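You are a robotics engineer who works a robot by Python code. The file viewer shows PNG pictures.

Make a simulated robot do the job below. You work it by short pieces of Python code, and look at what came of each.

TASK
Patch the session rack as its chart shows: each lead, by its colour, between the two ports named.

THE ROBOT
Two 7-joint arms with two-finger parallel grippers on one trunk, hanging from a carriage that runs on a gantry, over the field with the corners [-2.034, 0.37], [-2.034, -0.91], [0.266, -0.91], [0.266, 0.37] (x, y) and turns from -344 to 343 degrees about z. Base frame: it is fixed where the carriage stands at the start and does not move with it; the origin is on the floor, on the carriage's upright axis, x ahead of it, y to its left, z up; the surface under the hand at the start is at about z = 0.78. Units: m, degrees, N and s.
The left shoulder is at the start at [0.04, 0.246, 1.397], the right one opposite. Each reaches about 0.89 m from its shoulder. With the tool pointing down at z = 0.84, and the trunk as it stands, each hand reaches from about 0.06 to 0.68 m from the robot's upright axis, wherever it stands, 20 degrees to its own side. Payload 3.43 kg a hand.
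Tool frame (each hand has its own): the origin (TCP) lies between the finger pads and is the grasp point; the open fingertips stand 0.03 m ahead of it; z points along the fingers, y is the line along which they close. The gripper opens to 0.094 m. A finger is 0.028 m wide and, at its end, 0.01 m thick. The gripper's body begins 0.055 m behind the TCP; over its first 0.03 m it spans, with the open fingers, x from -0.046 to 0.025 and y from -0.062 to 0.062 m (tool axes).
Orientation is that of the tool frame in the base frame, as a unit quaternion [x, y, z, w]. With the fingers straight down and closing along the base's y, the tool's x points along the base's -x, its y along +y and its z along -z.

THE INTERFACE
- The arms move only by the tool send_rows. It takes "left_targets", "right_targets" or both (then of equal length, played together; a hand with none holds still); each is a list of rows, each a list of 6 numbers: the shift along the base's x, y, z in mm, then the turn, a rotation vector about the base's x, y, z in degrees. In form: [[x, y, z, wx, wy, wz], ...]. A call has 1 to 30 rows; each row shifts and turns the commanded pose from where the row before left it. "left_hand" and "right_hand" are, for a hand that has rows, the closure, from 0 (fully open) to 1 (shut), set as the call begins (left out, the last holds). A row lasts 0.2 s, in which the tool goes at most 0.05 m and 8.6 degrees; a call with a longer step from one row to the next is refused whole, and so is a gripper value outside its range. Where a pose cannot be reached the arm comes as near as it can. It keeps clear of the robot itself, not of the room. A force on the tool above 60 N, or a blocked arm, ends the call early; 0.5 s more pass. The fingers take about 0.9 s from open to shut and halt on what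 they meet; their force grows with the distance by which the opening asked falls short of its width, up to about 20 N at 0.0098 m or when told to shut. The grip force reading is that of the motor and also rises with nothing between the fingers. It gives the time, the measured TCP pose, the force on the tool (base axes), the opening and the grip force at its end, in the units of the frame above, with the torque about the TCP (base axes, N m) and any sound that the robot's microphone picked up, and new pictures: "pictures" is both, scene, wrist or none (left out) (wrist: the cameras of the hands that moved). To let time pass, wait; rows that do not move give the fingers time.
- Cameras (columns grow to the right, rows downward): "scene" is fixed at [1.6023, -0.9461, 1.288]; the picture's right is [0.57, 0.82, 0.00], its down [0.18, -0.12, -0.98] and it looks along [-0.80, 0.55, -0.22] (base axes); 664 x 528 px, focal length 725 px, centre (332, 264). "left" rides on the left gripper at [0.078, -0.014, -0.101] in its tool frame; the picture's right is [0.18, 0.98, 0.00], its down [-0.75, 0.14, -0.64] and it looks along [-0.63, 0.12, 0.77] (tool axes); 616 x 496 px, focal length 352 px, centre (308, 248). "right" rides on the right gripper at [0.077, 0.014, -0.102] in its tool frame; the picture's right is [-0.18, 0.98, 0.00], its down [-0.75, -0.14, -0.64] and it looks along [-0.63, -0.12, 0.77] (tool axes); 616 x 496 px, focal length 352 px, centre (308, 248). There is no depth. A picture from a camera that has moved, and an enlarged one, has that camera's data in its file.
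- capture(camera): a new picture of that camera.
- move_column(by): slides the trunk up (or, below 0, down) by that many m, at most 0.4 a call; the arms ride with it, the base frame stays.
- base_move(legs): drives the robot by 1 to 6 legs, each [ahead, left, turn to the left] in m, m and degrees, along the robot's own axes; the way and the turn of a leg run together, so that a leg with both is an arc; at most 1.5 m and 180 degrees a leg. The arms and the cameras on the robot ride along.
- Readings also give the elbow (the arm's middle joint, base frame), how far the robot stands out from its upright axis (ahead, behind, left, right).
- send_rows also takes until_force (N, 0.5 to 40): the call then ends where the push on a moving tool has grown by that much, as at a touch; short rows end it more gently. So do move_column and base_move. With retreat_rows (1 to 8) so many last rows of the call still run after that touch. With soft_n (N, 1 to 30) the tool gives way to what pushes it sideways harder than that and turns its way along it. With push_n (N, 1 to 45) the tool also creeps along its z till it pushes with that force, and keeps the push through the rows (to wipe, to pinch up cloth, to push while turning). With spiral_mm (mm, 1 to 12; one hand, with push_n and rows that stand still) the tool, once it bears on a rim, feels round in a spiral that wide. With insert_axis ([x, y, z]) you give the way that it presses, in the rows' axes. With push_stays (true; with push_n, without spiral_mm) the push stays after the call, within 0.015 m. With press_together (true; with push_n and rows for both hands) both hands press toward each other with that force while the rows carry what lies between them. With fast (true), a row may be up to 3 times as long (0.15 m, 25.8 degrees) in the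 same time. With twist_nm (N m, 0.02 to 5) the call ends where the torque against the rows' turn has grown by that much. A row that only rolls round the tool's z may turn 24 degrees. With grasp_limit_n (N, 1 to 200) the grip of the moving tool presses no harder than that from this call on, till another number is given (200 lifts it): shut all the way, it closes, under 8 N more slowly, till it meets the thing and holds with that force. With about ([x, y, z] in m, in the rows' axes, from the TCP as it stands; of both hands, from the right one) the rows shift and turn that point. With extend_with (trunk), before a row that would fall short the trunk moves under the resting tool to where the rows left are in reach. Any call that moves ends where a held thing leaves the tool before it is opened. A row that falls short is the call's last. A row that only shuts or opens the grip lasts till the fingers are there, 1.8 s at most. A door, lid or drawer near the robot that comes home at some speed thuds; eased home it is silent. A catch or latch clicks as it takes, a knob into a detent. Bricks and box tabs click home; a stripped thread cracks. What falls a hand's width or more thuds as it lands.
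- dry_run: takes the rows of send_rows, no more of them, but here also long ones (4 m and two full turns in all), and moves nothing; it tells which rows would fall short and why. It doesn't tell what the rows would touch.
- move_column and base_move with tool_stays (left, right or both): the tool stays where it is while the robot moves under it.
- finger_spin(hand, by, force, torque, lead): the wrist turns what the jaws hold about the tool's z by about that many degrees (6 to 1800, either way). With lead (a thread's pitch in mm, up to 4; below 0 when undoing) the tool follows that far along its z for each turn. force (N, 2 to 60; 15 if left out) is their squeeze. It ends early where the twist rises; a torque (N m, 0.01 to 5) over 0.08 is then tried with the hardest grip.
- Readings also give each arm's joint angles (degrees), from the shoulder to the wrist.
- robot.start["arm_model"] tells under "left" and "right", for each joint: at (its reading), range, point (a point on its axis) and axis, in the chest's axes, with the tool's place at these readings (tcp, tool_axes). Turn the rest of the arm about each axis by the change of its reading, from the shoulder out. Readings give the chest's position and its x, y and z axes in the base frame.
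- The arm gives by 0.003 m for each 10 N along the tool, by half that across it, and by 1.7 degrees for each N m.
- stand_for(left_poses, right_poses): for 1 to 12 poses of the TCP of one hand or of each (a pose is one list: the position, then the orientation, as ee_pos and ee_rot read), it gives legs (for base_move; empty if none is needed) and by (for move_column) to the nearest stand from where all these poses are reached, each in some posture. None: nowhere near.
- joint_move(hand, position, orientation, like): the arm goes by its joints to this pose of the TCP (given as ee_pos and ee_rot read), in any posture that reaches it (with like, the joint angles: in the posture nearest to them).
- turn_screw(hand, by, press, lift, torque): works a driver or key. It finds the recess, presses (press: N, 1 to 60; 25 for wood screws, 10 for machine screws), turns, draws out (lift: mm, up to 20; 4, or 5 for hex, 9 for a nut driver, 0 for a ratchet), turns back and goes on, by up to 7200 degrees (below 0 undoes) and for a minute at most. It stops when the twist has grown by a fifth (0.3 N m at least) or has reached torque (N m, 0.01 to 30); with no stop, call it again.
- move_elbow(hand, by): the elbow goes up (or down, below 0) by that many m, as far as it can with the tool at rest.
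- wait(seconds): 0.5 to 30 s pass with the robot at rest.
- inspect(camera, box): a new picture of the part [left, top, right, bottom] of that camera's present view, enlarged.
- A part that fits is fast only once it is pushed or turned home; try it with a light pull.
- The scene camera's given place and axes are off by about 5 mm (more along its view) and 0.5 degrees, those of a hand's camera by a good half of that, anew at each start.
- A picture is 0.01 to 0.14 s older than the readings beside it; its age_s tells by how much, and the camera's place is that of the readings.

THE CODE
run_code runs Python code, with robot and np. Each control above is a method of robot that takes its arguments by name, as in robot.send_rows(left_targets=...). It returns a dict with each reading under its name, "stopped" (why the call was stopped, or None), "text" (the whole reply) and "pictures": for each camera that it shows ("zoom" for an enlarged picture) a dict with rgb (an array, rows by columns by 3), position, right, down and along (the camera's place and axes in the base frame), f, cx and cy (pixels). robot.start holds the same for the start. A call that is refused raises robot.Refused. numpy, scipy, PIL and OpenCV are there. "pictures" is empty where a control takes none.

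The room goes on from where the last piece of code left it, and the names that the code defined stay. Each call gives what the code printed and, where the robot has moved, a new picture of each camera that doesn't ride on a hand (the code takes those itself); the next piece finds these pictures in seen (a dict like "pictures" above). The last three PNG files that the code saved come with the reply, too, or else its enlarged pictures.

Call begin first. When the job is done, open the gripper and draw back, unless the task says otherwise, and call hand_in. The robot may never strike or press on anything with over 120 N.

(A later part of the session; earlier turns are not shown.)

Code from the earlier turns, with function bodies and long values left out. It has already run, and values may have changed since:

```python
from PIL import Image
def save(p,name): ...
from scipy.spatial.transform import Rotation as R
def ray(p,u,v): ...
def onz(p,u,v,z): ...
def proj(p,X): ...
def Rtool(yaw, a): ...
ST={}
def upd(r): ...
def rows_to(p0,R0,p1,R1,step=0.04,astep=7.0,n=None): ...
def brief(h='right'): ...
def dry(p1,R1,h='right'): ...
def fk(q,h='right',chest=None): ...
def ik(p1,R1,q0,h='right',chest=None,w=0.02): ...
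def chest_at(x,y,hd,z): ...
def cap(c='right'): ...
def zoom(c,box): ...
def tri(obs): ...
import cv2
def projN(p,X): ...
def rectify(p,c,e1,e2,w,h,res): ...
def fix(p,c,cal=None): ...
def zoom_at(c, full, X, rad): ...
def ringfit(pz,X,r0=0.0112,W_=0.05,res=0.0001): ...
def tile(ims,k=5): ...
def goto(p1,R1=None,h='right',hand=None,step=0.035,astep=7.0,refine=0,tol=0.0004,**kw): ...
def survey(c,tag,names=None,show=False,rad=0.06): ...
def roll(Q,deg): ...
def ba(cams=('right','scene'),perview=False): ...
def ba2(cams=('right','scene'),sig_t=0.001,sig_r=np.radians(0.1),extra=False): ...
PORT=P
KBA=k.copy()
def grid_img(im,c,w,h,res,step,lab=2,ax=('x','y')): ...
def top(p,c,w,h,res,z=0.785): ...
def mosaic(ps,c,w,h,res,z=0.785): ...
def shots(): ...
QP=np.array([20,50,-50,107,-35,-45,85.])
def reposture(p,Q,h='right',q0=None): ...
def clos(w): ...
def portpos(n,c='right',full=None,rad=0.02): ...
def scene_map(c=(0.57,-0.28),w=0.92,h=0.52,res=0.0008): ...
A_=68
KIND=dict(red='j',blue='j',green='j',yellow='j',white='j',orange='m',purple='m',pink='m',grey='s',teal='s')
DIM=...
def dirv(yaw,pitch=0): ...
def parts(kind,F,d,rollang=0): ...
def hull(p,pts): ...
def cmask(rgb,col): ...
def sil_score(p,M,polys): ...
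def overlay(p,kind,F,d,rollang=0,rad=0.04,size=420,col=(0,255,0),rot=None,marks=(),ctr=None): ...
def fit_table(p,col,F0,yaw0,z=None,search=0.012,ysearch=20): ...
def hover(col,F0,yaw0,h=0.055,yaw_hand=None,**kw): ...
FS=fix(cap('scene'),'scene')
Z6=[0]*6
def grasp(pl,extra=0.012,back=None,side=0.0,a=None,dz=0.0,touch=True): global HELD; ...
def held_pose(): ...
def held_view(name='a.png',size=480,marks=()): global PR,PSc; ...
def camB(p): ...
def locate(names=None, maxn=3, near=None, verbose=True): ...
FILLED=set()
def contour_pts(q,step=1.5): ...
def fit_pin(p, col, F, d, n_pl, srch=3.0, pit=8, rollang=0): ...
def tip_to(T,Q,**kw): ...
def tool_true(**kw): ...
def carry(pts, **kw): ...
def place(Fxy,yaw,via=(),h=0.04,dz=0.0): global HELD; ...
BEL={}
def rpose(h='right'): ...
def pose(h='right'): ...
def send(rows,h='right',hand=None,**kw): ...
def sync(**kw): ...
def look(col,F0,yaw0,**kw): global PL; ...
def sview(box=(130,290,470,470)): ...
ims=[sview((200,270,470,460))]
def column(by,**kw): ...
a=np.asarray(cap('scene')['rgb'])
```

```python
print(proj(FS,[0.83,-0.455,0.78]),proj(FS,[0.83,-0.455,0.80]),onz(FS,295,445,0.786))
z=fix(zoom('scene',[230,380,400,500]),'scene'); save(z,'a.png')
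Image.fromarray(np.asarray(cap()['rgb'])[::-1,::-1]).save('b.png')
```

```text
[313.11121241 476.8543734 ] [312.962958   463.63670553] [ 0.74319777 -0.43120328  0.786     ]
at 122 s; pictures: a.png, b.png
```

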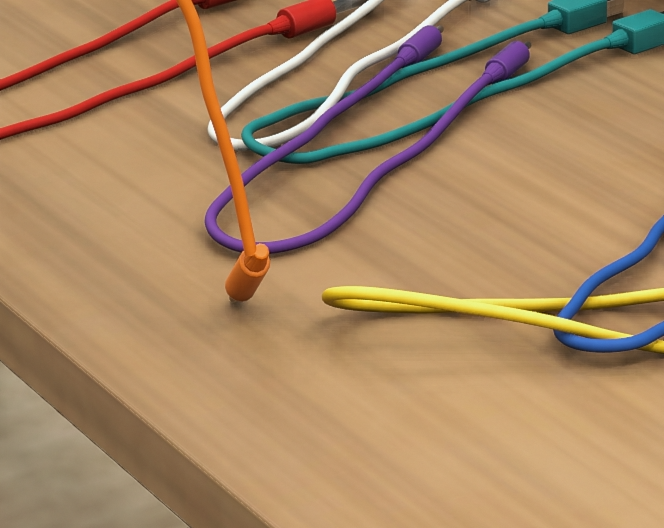

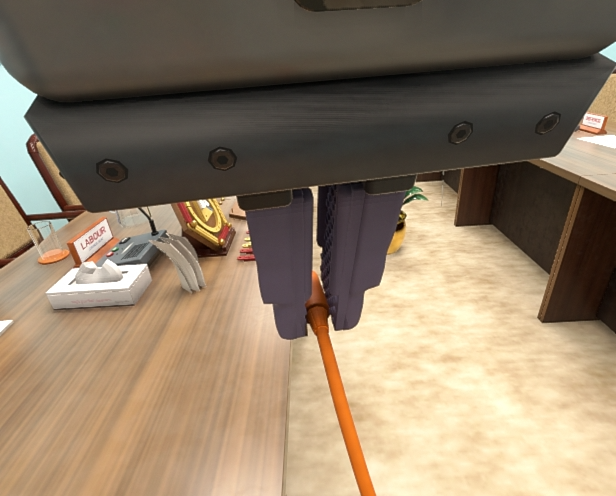

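```python
ims=[]
goto(np.array([0.89,-0.45,1.10]),Rtool(5,A_),step=0.012); ims.append(sview((200,330,520,528))[130:])
column(-0.12); ims.append(sview((200,330,520,528))[130:]); brief()
Image.fromarray(np.hstack(ims)).save('a.png')
```

```text
right pos [ 0.89   -0.4482  0.9808] F [-0.4, 0.3, 0.0] w 0.0105 gf 20.6 stop None j [-31.0, 58.0, 10.0, 95.0, -54.0, -49.0, 149.0]
at 127 s; pictures: scene, a.png
```

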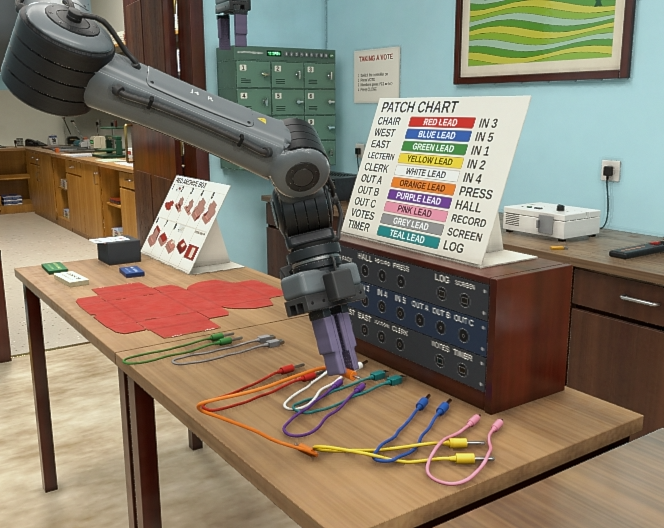

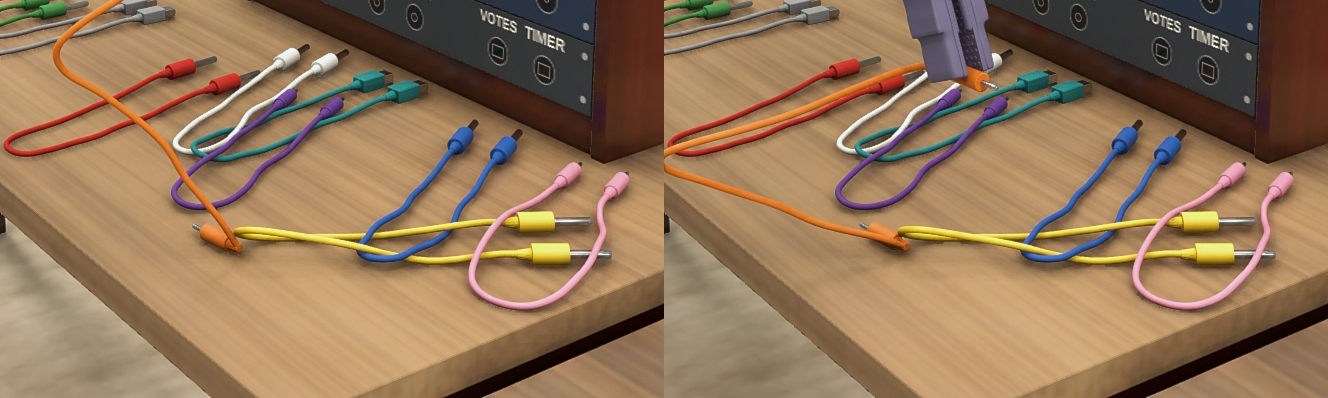

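```python
column(0.12); print(ST['trunk travel left (down, up)'])
ims=[]
carry([((0.93,-0.44,1.22),Rtool(25,A_)),((1.0,-0.44,1.23),Rtool(25,A_))],step=0.015); brief(); upd(robot.wait(seconds=2)); 
ims.append(np.asarray(cap('scene')['rgb']))
goto(np.array([0.99,-0.44,1.19]),Rtool(25,A_),step=0.01); ims.append(np.asarray(cap('scene')['rgb']))
Image.fromarray(np.hstack(ims)[150:]).save('a.png')
```

```text
[-0.771, 0.01]
right pos [ 0.9997 -0.44    1.2296] F [-0.3, -0.3, -0.8] w 0.0105 gf 20.3 stop None j [-49.0, 66.0, 43.0, 92.0, -64.0, -30.0, 127.0]
at 137 s; pictures: scene, a.png
```

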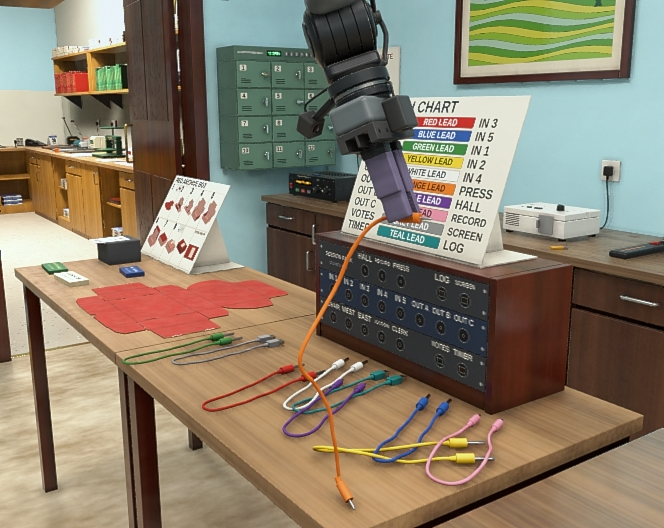

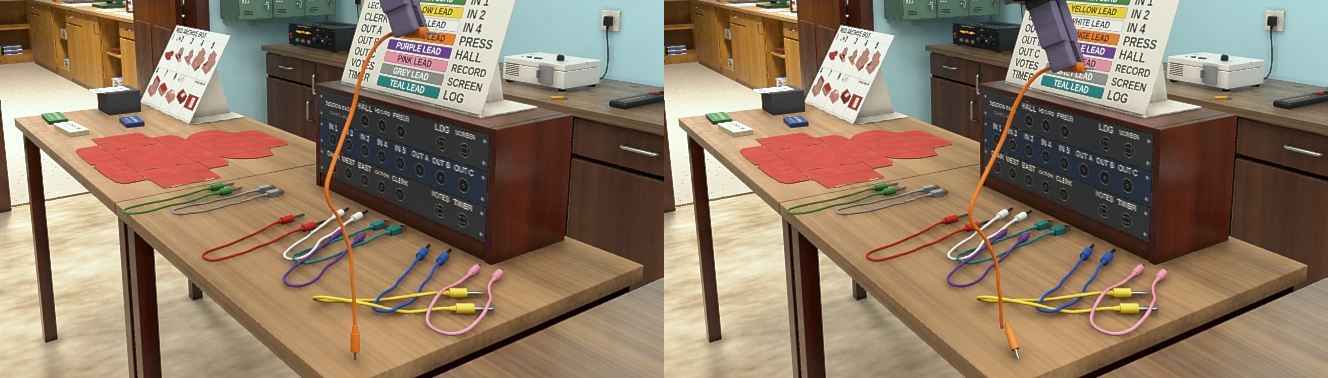

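```python
ims=[]
carry([((0.90,-0.455,1.15),Rtool(12,A_)),((0.86,-0.465,1.10),Rtool(3,A_))],step=0.012); ims.append(sview((200,330,520,528))[130:])
column(-0.25); ims.append(sview((200,330,520,528))[130:]); brief()
Image.fromarray(np.hstack(ims)).save('a.png')
```

```text
right pos [ 0.8605 -0.4638  0.8517] F [0.0, -0.2, -0.2] w 0.0105 gf 20.2 stop None j [-34.0, 54.0, 13.0, 101.0, -58.0, -54.0, 154.0]
at 146 s; pictures: scene, a.png
```

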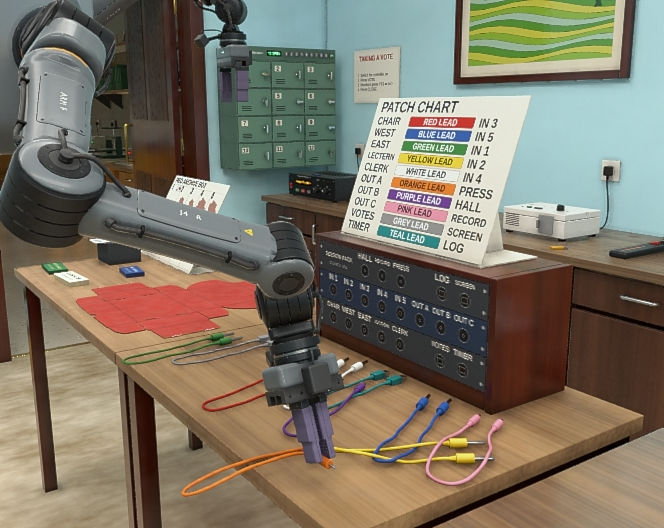

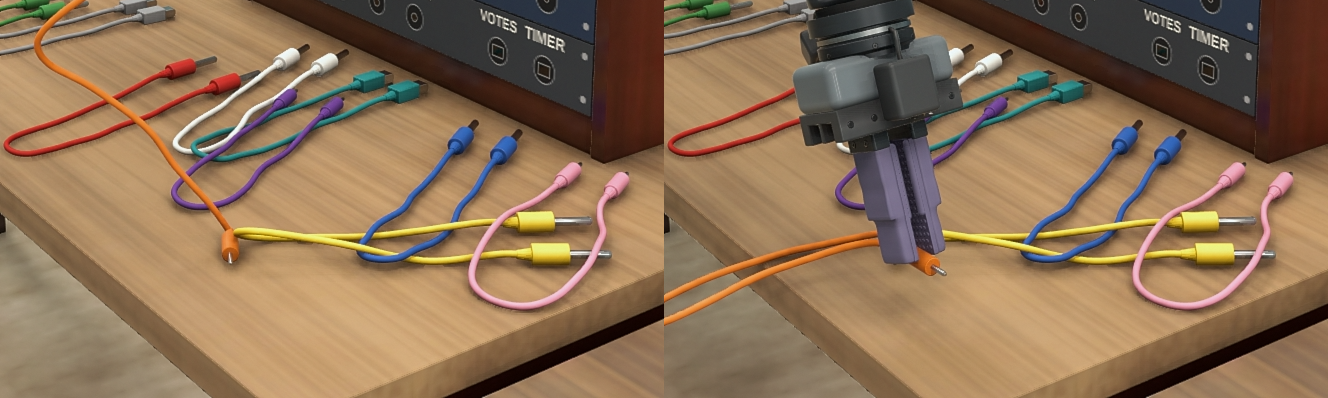

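```python
goto(np.array([0.795,-0.485,0.85]),Rtool(-3,A_),step=0.012); brief()
Image.fromarray(np.hstack([sview((170,330,490,528))[130:],cv2.resize(np.asarray(cap()['rgb'])[::-1,::-1],(494,398))])).save('a.png')
```

```text
right pos [ 0.795  -0.4851  0.8498] F [-0.2, 0.2, 0.1] w 0.0105 gf 20.0 stop None j [-32.0, 37.0, 19.0, 109.0, -68.0, -69.0, 157.0]
at 148 s; pictures: scene, a.png
```

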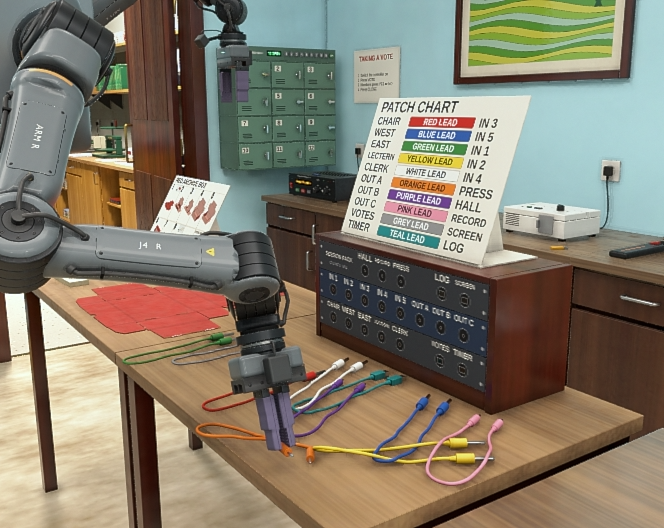

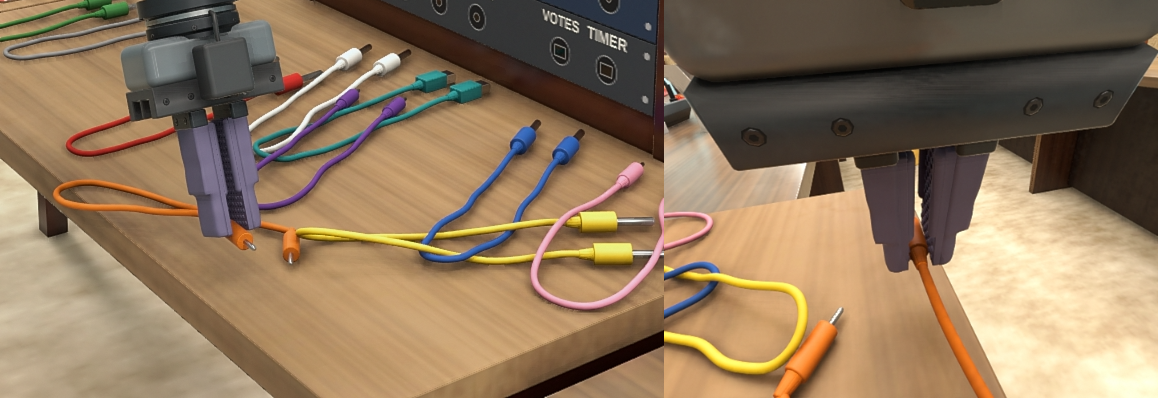

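```python
place((0.80,-0.478),-3,h=0.035)
carry([((0.76,-0.33,0.93),Rtool(60,A_)),((0.70,-0.20,1.0),Rtool(90,A_))]); brief()
scene_map().save('a.png')
```

```text
right pos [ 0.7733 -0.4775  0.814 ] F [0.6, 0.1, 0.2] w 0.0105 gf 20.3 stop stopped in row 7 (right hand): the force on the tool changed by as much as was asked; the commanded pose now lies on the row's line, as far along as the tool got j [-32.0, 38.0, 11.0, 106.0, -50.0, -70.0, 147.0]
right pos [ 0.6997 -0.1998  0.9999] F [0.0, 0.5, -0.5] w 0.0215 gf 0.2 stop None j [27.0, 58.0, -26.0, 100.0, -76.0, -33.0, 100.0]
at 159 s; pictures: scene, a.png
```

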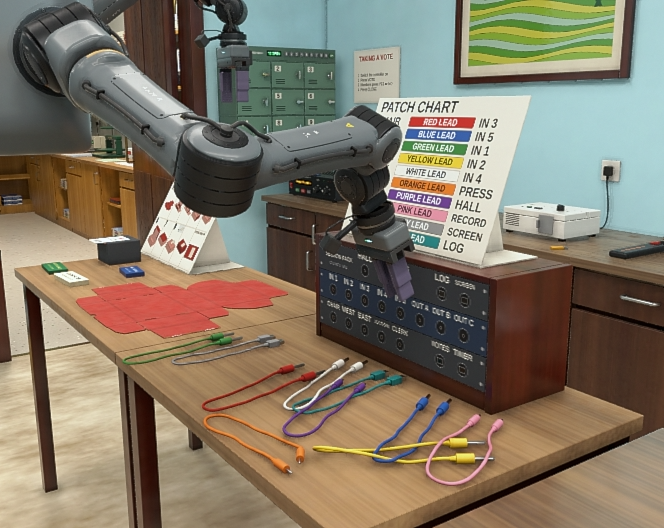

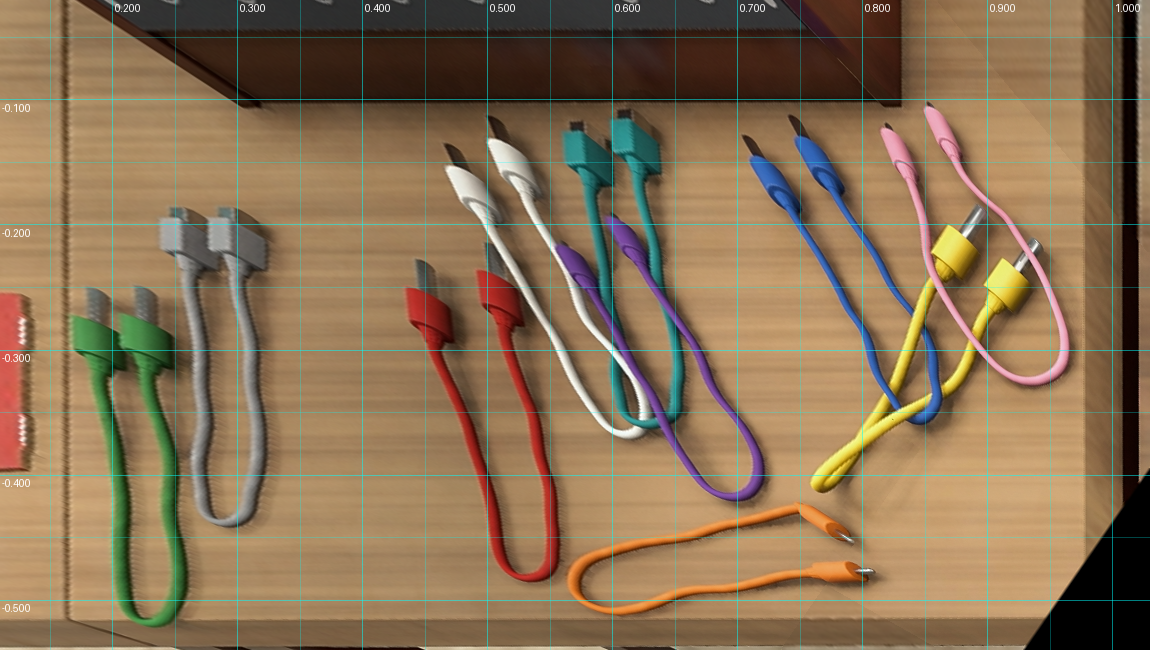

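```python
reposture((0.55,-0.26,0.93),Rtool(95,A_)); BEL.clear()
hover('red',(0.460,-0.258),100)
```

```text
repost [ 42.  58. -67. 115. -59. -42. 116.] 0.0 25 ymax -0.2 zmin 0.93
locate [] [0. 0. 0.] []
plug red [ 0.466  -0.2669  0.7878] 96.2 q 0.9
right pos [ 0.4649 -0.2904  0.8688] F [-0.2, -0.3, 0.2] w 0.0595 gf 0.1 stop None j [34.0, 48.0, -71.0, 111.0, -48.0, -52.0, 106.0]
at 162 s; pictures: scene, a.png
```

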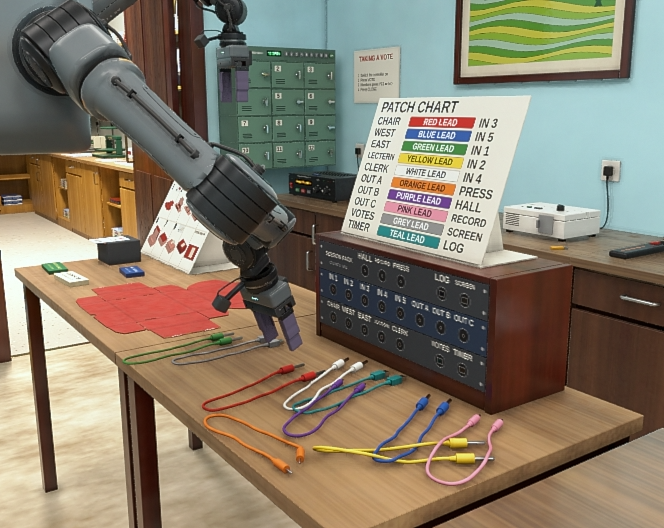

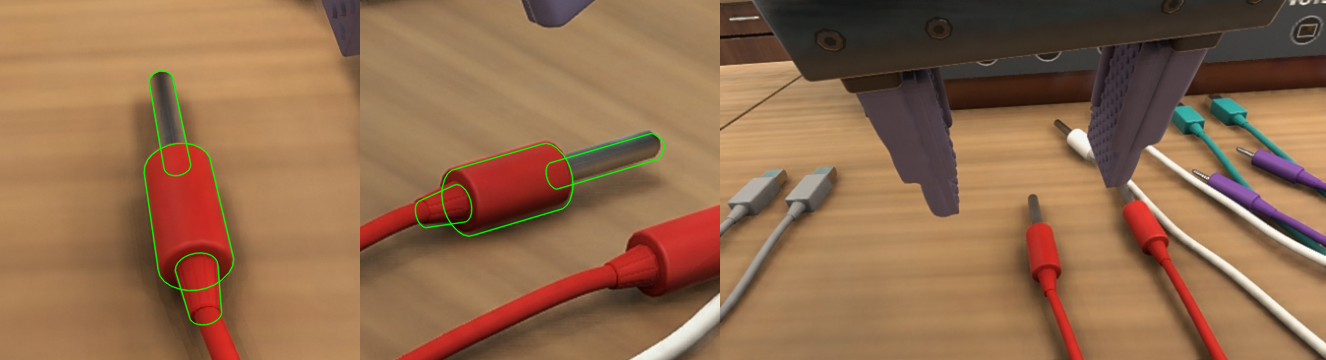

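```python
def Lp(): return DIM[KIND[HELD['col']]]['Lp']
def tcp_for(T,Q): return np.array(T)-Q.apply(HELD['Ft']+HELD['dt']*Lp())
def measure(srch=4,pit=8):
    F,d=held_pose(); p,Q,C=sync(maxn=2,near=F); F=p+Q.apply(HELD['Ft']); d=Q.apply(HELD['dt'])
    ps=fix(zoom_at('scene',FS,F,0.04),'scene'); n=Q.apply([0,1,0])
    F2,d2,kk,sc=fit_pin(ps,HELD['col'],F,d,n,srch=srch,pit=pit)
    HELD['Ft']=Q.inv().apply(F2-p)*[1,0,1]; dt=Q.inv().apply(d2)*[1,0,1]; HELD['dt']=dt/np.linalg.norm(dt)
    a=np.degrees(np.arctan2(-dt[0],dt[2])); corner=np.array([-0.014,0,0.03]); box=np.array([-0.046,0,-0.055])
    print('in hand: shift',kk.round(2),'score',round(sc,2),'tilt',round(a,1),'face ahead of finger/box mm',round((HELD['Ft']-corner)@HELD['dt']*1000,1),round((HELD['Ft']-box)@HELD['dt']*1000,1))
    HELD['a']=a
    return overlay(ps,KIND[HELD['col']],F2,d2,size=400,rad=0.026,ctr=F2+d2*Lp()*0.3)
PYAW=90+np.degrees(KBA[3])
def align(n,gap=0.006,it=3,off=(0,0)):
    Q=Rtool(PYAW,HELD['a']); T=PORT[n]+np.array([off[0],-gap,off[1]])
    goto(tcp_for(T,Q),Q,step=0.015)
    for i in range(it):
        p,Qt,C=sync(maxn=2,near=T,verbose=(i==0)); tip=p+Qt.apply(HELD['Ft']+HELD['dt']*Lp()); e=T-tip; rv=np.degrees((Q*Qt.inv()).as_rotvec())
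        print(' tip err mm',(e*1000).round(2),'rot',rv.round(2),len(C['used']))
        if (abs(e[0])<0.00035 and abs(e[2])<0.00035 and np.linalg.norm(rv)<0.6) or i==it-1: break
        if np.linalg.norm(rv)<0.4: rv*=0
        dp=e-(R.from_rotvec(np.radians(rv)).apply(tip-p)-(tip-p))
        send([list(dp*1000)+list(rv),Z6])
    F=p+Qt.apply(HELD['Ft']); d=Qt.apply(HELD['dt']); ps=fix(zoom_at('scene',FS,PORT[n],0.04),'scene')
    return overlay(ps,KIND[HELD['col']],F,d,size=400,rad=0.026,ctr=F+d*Lp()*0.6,marks=[PORT[n]])
def handview(h=400):
    im=np.asarray(cap()['rgb'])[::-1,::-1][96:]; return cv2.resize(im,(int(616*h/400),h))
def to_measure(n,dx=0.0,via=(),ydist=0.045,dz=0.0):
    Q=Rtool(58,A_); T=PORT[n]+np.array([dx,-ydist,dz]); carry(list(via)+[(tcp_for(T,Q),Q)],step=0.015); brief()
if grasp(PL):
    send([[0,0,10,0,0,0]]*4)
    to_measure('CHAIR',dx=0.02); i1=measure(); i2=align('CHAIR'); brief()
    Image.fromarray(np.hstack([i1,i2,handview()])).save('a.png')
```

```text
touch z 0.8133 True
right pos [ 0.4706 -0.2917  0.8137] F [0.2, 0.8, 1.4] w 0.0135 gf 19.8 stop None j [31.0, 46.0, -77.0, 104.0, -32.0, -51.0, 98.0]
right pos [ 0.3607 -0.1966  0.8655] F [-0.4, 0.0, -1.1] w 0.0134 gf 20.2 stop None j [30.0, 10.0, -50.0, 80.0, -67.0, -82.0, 139.0]
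locate ['CHAIR'] [ 2.96 -1.27  0.08] [0.03]
in hand: shift [-0.24  0.93 -1.24] score 1.1 tilt 66.7 face ahead of finger/box mm 0.7 4.9
locate ['EAST', 'LECTERN'] [ 1.22 -1.88  0.65] [0.03, 0.06]
 tip err mm [ 1.8  -0.76  0.69] rot [ 0.01 -0.15 -0.23] 2
 tip err mm [ 1.56 -0.71  0.12] rot [ 0.02 -0.1  -0.01] 2
 tip err mm [-0.09  0.08  0.12] rot [ 0.07 -0.15 -0.03] 2
right pos [ 0.37   -0.166   0.8636] F [-0.2, -1.0, 0.5] w 0.0134 gf 20.3 stop None j [42.0, 22.0, -68.0, 83.0, -53.0, -56.0, 112.0]
at 175 s; pictures: scene, a.png
```

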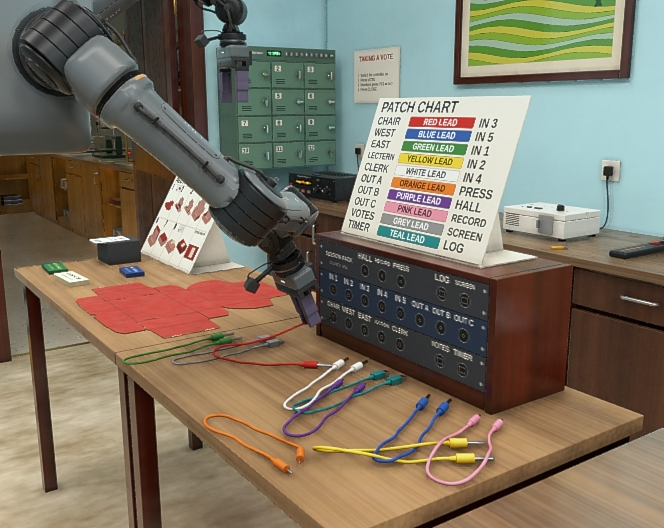

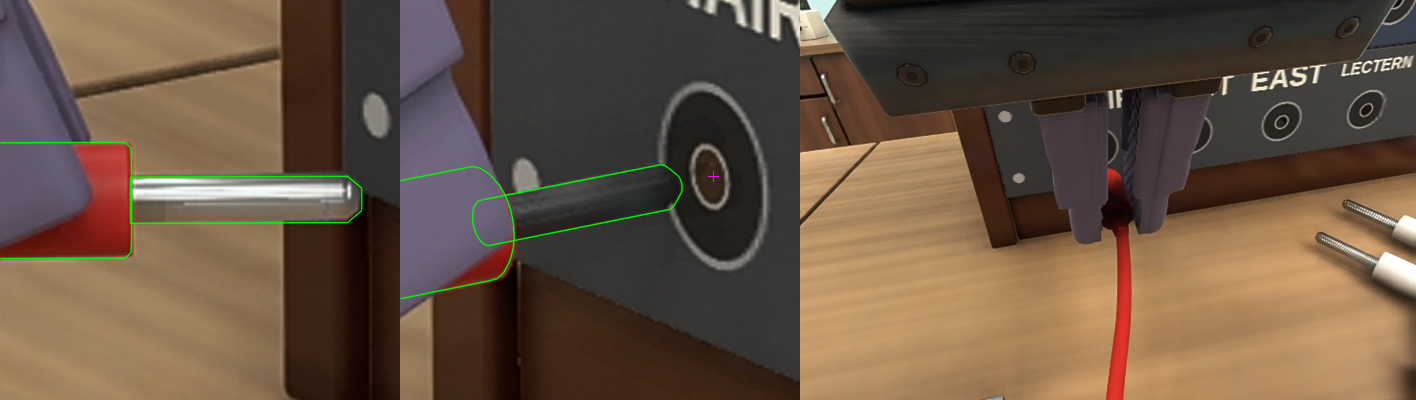

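```python
DIRY=dirv(PYAW)
def depth():
    F,d=held_pose(); return ((F+d*Lp())-PORT[HELD['port']])@DIRY
def sounds(r):
    return [l for l in r['text'].split('\n') if any(w in l.lower() for w in('sound','click','heard','thud','microphone'))]
def push(mm,f,step=1.5):
    n=int(np.ceil(abs(mm)/step)); r=send([list(DIRY*mm/n)+[0,0,0]]*n,until_force=f)
    print(' push',round(mm,1),'depth',round(depth()*1000,1),'F',ST['right_contact_force'],'M',ST['right_moment'],'stop',bool(r['stopped']),sounds(r)); return r
HELD['port']='CHAIR'
r=push(12,4)
if not r['stopped']: r=push(14,5)
def port_view(n,size=400,rad=0.035,model=True):
    ps=fix(zoom_at('scene',FS,PORT[n],0.04),'scene')
    col=HELD['col'] if HELD else LASTCOL
    if HELD and model: F,d=held_pose()
    else: F,d=PORT[n],DIRY
    return overlay(ps,KIND[col],F,d,size=size,rad=rad,ctr=PORT[n]-DIRY*0.015)
Image.fromarray(np.hstack([port_view('CHAIR'),handview()])).save('a.png')
```

```text
push 12 depth 5.9 F [-0.7, 0.1, -0.4] M [-0.04, 0.03, 0.03] stop False []
 push 14 depth 11.8 F [0.2, -0.8, 0.1] M [-0.09, 0.02, 0.02] stop True []
at 179 s; pictures: scene, a.png
```

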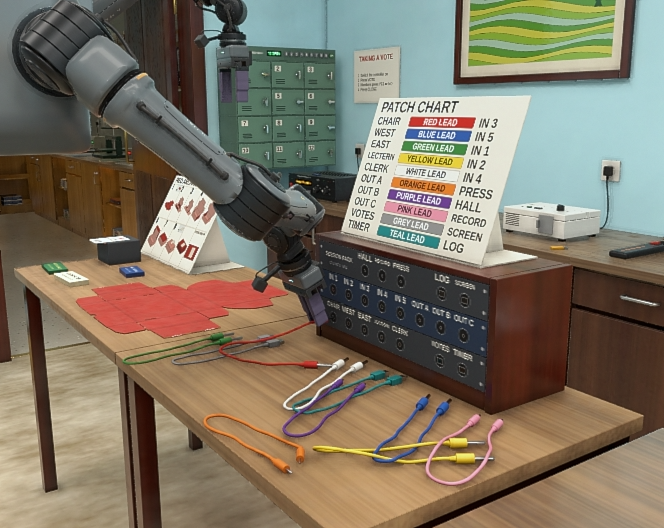

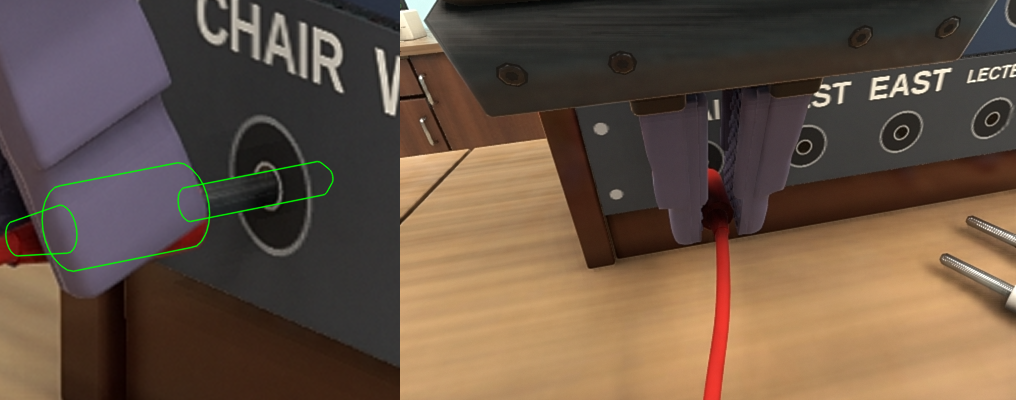

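```python
for i in range(6):
    r=send([list(DIRY*1.0)+[0,0,0]]*3+[Z6]*2,until_force=14)
    print(round(depth()*1000,1),ST['right_ee_pos'],ST['right_contact_force'],ST['right_moment'],ST['right_gripper_width'],bool(r['stopped']),sounds(r))
    if r['stopped'] or ST['right_contact_force'][1]<-13: break
p,Q,C=sync(maxn=2,near=PORT['CHAIR']); print(depth())
Image.fromarray(np.hstack([port_view('CHAIR'),handview()])).save('a.png')
```

```text
14.7 [0.3706, -0.1459, 0.8638] [-0.4, -3.3, -1.1] [-0.08, 0.02, 0.0] 0.0134 False []
17.7 [0.3716, -0.1436, 0.8631] [-1.2, -4.1, 0.3] [-0.1, 0.0, 0.04] 0.0134 False []
20.7 [0.3712, -0.1418, 0.8635] [-1.4, -6.3, 0.6] [-0.13, 0.06, 0.01] 0.0134 False []
18.3 [0.3712, -0.1413, 0.8634] [0.2, -10.8, 3.3] [-0.17, 0.0, 0.02] 0.0134 False []
21.2 [0.37, -0.1397, 0.8623] [0.5, -15.4, 4.7] [-0.31, -0.06, -0.03] 0.0134 False []
locate ['EAST'] [ 0.49 -0.75 -0.56] [0.01]
0.018178382956925553
at 186 s; pictures: scene, a.png
```

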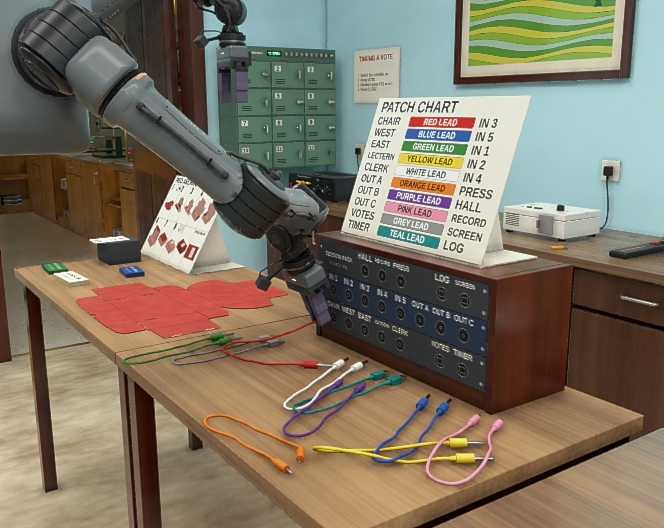

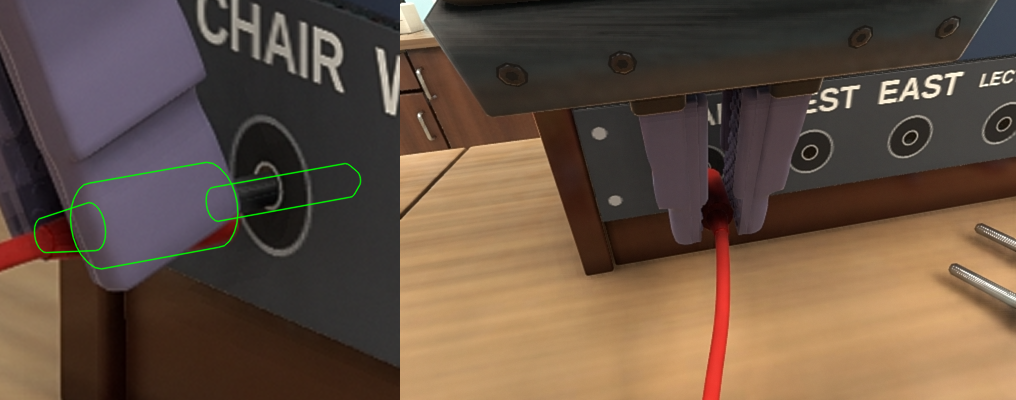

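```python
def stat(r):
    print(ST['right_ee_pos'],'tilt',round(np.degrees(np.arcsin(-rpose()[1].apply([0,0,1])[2])),2),ST['right_contact_force'],ST['right_moment'],bool(r['stopped']),sounds(r))
r=send([Z6]*4); stat(r); print(r['text'][-600:])
for i in range(2):
    r=send([[0,0,0.7,0,0,0]]+[Z6]*3); stat(r)
p,Q,C=sync(maxn=2,near=PORT['CHAIR']); print(depth(), (held_pose()[0]-PORT['CHAIR'])*1000)
```

```text
[0.37, -0.1395, 0.8623] tilt 67.73 [0.2, -16.0, 4.9] [-0.34, 0.0, -0.06] False []
]
right_contact_force: [0.2, -16.0, 4.9]
right_mean force: [0.66, -15.77, 4.54]
right_moment: [-0.34, 0.0, -0.06]
right_gripper_width: 0.0134
right_grasp_force: 20.5
right_joint angles: [45.0, 19.0, -67.8, 76.5, -53.3, -52.9, 109.3]
right_elbow: [0.6169, -0.4191, 1.1409]
right joints allow a turn about the tool's z of: [180.0, -340.0]
trunk travel left (down, up): [-0.52, 0.261]
robot x, y, heading: [0.2637, -0.667, 85.0]
stands out: [0.593, 0.094, 0.465, 0.411]
chest position: [0.2633, -0.6722, 1.3659]
chest axes: [[0.0856, 0.9963, -0.0021], [-0.9963, 0.0856, -0.0004], [-0.0002, 0.0022, 1.0]]
[0.37, -0.1394, 0.8623] tilt 67.73 [0.8, -15.4, 4.2] [-0.36, -0.04, -0.07] False []
[0.37, -0.1393, 0.8624] tilt 67.9 [1.9, -14.6, 3.6] [-0.37, -0.02, -0.07] False []
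locate ['WEST', 'EAST'] [ 1.1  -1.23  0.78] [0.03, 0.04]
0.018445515603346653 [  0.13670103 -11.54745114  -1.00832352]
at 188 s; pictures: scene, 443_zoom.png, 444_zoom.png
```

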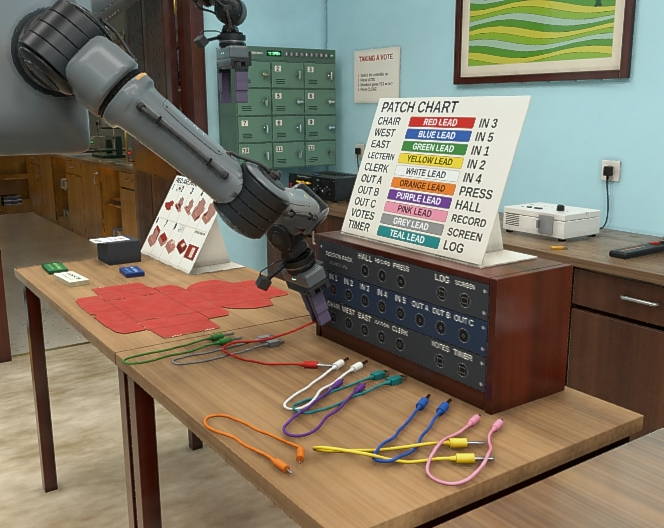

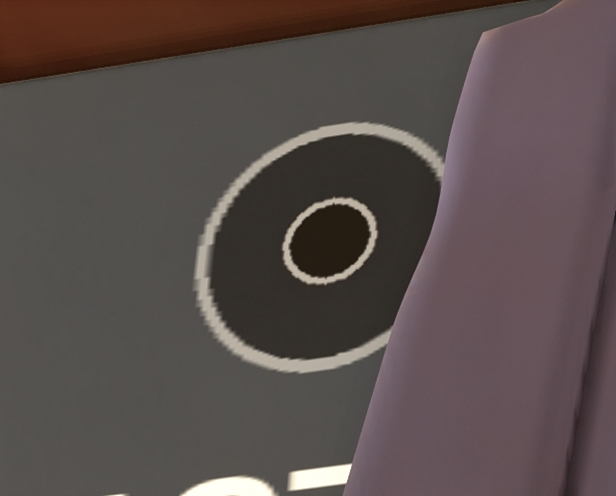

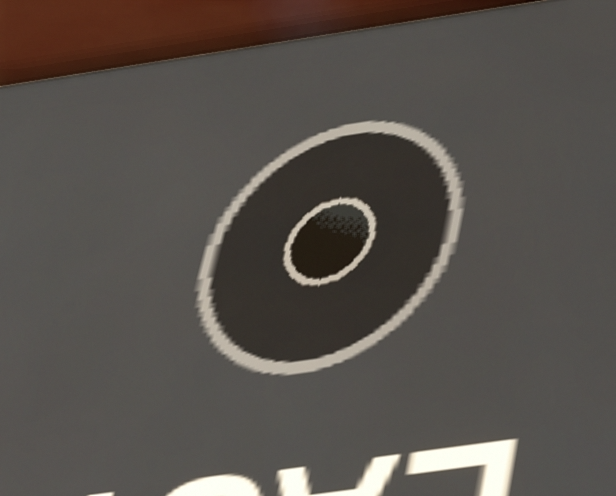

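```python
def mean_force():
    return np.array(ST.get('right_mean force',ST['right_contact_force']),float)
for i in range(5):
    r=send([[-0.2,0,0.8,0,0,0]]+[Z6]*3); print(mean_force(),end=' '); stat(r)
    if mean_force()[2]<0.3: break
p,Q,C=sync(maxn=2,near=PORT['CHAIR']); print(depth(), (held_pose()[0]-PORT['CHAIR'])*1000)
Image.fromarray(np.hstack([port_view('CHAIR'),handview()])).save('a.png')
```

```text
[  0.31 -12.91   1.04] [0.3697, -0.1385, 0.8644] tilt 67.9 [0.5, -13.1, 0.9] [-0.38, 0.01, -0.03] False []
[  0.46 -12.22   0.17] [0.3696, -0.1384, 0.8645] tilt 67.9 [1.2, -13.0, -0.1] [-0.33, -0.04, -0.02] False []
locate ['EAST'] [ 1.23 -0.79  0.45] [0.02]
0.019632948818138457 [  0.41572445 -10.35955578  -0.82979879]
at 190 s; pictures: scene, a.png
```

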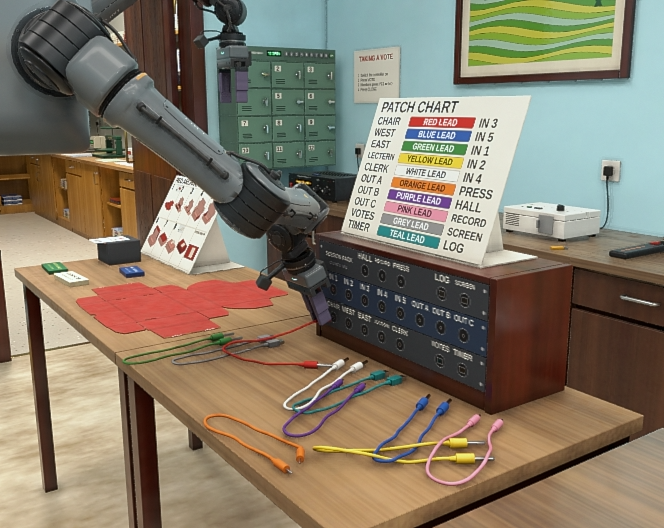

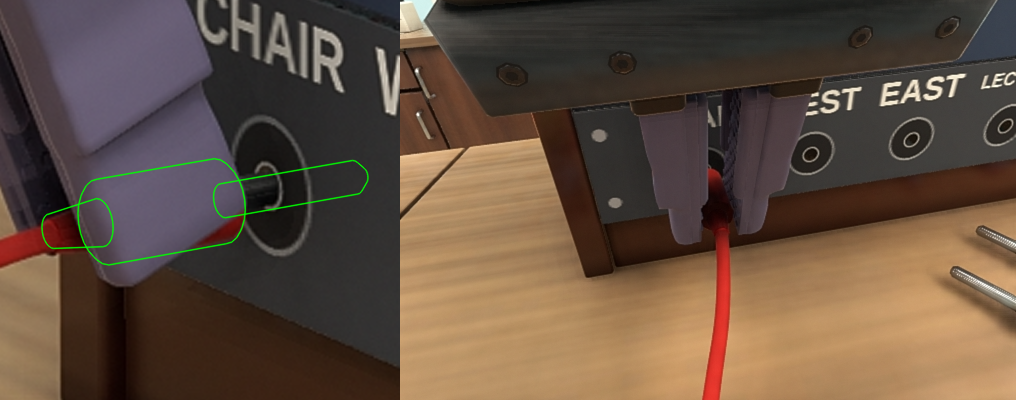

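```python
for i in range(6):
    f=mean_force(); cor=np.clip(np.array([f[0],0,f[2]])*0.35,-1,1)
    r=send([list(DIRY*1.0+cor/2)+[0,0,0]]*2+[Z6]*3); print(mean_force(),end=' '); stat(r)
    if mean_force()[1]<-19 or sounds(r): break
p,Q,C=sync(maxn=2,near=PORT['CHAIR']); print(depth(), (held_pose()[0]-PORT['CHAIR'])*1000)
Image.fromarray(np.hstack([port_view('CHAIR'),handview()])).save('a.png')
```

```text
[  0.   -11.35  -0.65] [0.3703, -0.1361, 0.8643] tilt 67.65 [0.0, -9.0, -2.0] [-0.27, -0.01, -0.03] False []
[-0.26 -9.42 -1.99] [0.3699, -0.1335, 0.8642] tilt 67.65 [-0.9, -8.0, -1.9] [-0.33, 0.02, 0.0] False []
[-0.63 -9.29 -0.18] [0.3703, -0.1318, 0.8645] tilt 67.49 [0.4, -9.7, -1.0] [-0.24, 0.01, 0.0] False []
[-0.24 -8.93 -0.14] [0.3695, -0.1295, 0.8653] tilt 67.49 [-0.9, -9.1, -0.2] [-0.22, 0.01, -0.01] False ['heard: snap']
locate ['WEST', 'EAST'] [-0.27 -0.54 -0.17] [0.06, 0.06]
0.02913645108188426 [ 0.11035005 -0.86003845  0.15557931]
at 194 s; pictures: scene, a.png
```

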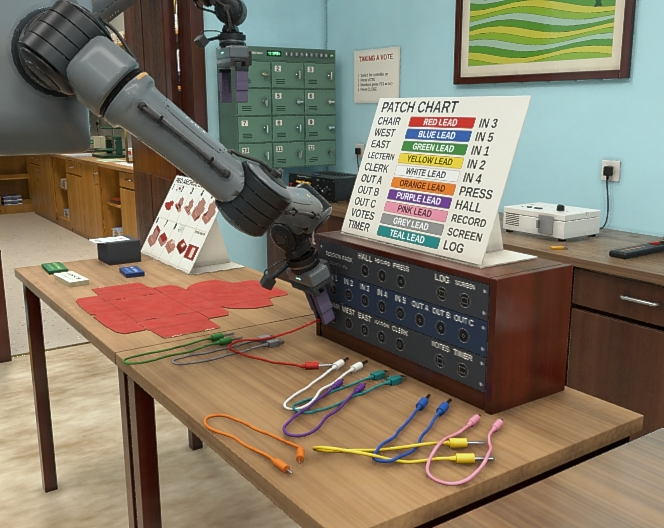

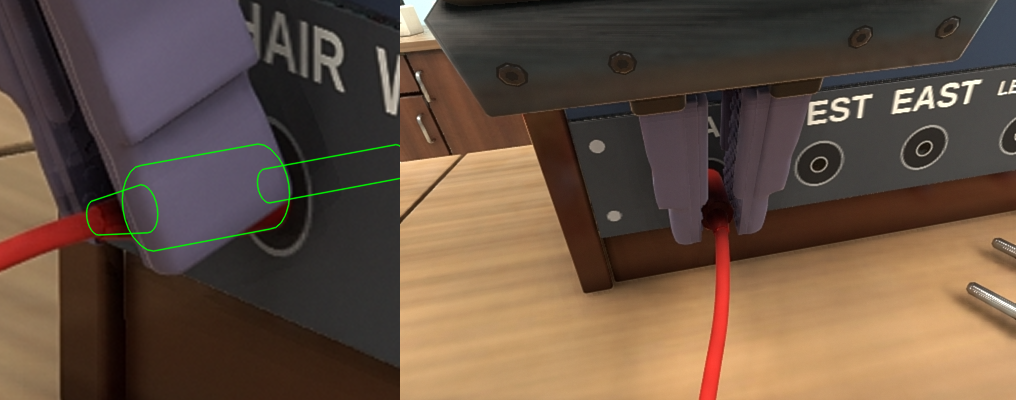

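```python
def stepf(dy,gain=0.35,n=2):
    f=mean_force(); cor=np.clip(np.array([f[0],0,f[2]])*gain,-1,1); cor[np.abs(f)<0.6]=0
    r=send([list((DIRY*dy+cor)/n)+[0,0,0]]*n+[Z6]*3); f=mean_force()
    print('  dy',round(dy,1),'y',round(ST['right_ee_pos'][1]*1000,1),'F',f.round(1),sounds(r)); return r,f
def unload(pull=-2.5):
    for i in range(10):
        f=mean_force()
        if f[1]>-pull-0.7: break
        stepf(-float(np.clip((-pull-f[1])*0.3,0.7,2.5)))
    y1=ST['right_ee_pos'][1]; f=mean_force()
    stepf(min(1.2,max(0,f[1]*0.35)))
def release(n):
    global HELD,LASTCOL
    D=DIM[KIND[HELD['col']]]; send([Z6]*3,hand=clos(2*D.get('wb',D['rb'])+0.010)); LASTCOL=HELD['col']; HELD=None; FILLED.add(n)
    send([[0,-3,4,0,0,0]]*2+[[0,-6,10,0,0,0]]*3,until_force=6); brief()
stepf(1.5); stepf(1.0)
unload(); release('CHAIR')
Image.fromarray(np.hstack([port_view('CHAIR'),handview()])).save('a.png')
```

```text
dy 1.5 y -127.6 F [-0.8 -9.8  0.9] []
  dy 1.0 y -127.5 F [ -0.2 -12.6   2.4] []
  dy -2.5 y -127.5 F [-0.4 -7.1 -2.3] []
  dy -2.5 y -127.7 F [-0.8 -2.9 -3. ] []
  dy -1.6 y -127.8 F [ 1.  -0.7 -3.3] []
  dy -0.9 y -127.8 F [ 0.6 -0.5 -0.7] []
  dy -0.9 y -127.9 F [-0.3  2.6 -1.3] []
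  dy 0.9 y -127.9 F [-0.2 -0.1  0. ] []
right pos [ 0.3714 -0.1542  0.8993] F [0.6, -0.3, -0.5] w 0.0256 gf 0.0 stop None j [44.0, 21.0, -63.0, 85.0, -64.0, -57.0, 117.0]
at 207 s; pictures: scene, a.png
```

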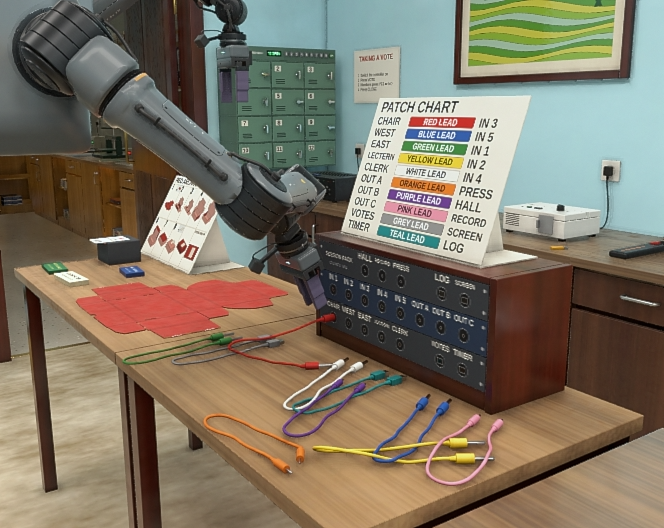

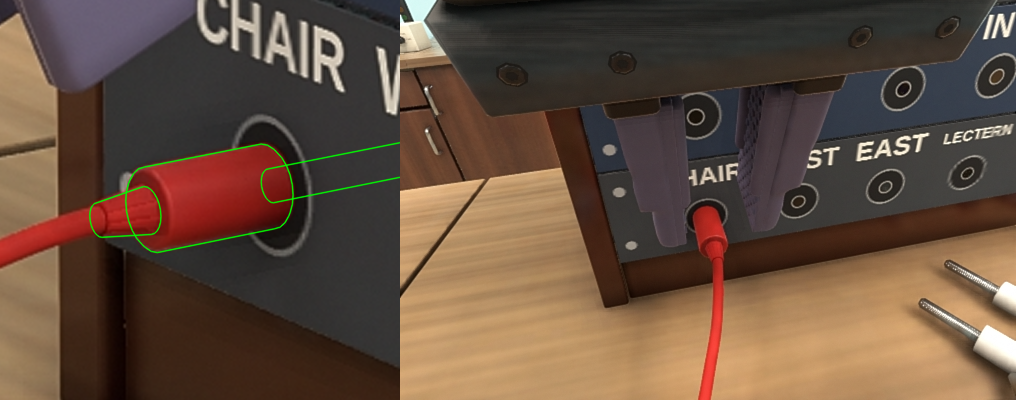

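```python
carry([((0.42,-0.22,0.96),Rtool(90,75))]); 
send([Z6]*3,hand=0)
a=handview(496)
Image.fromarray(np.hstack([sview((110,300,380,450)),np.pad(cv2.resize(a,(640,416)),((0,112),(0,0),(0,0)))])).save('a.png')
scene_map().save('b.png')
```

```text
at 210 s; pictures: scene, a.png, b.png
```

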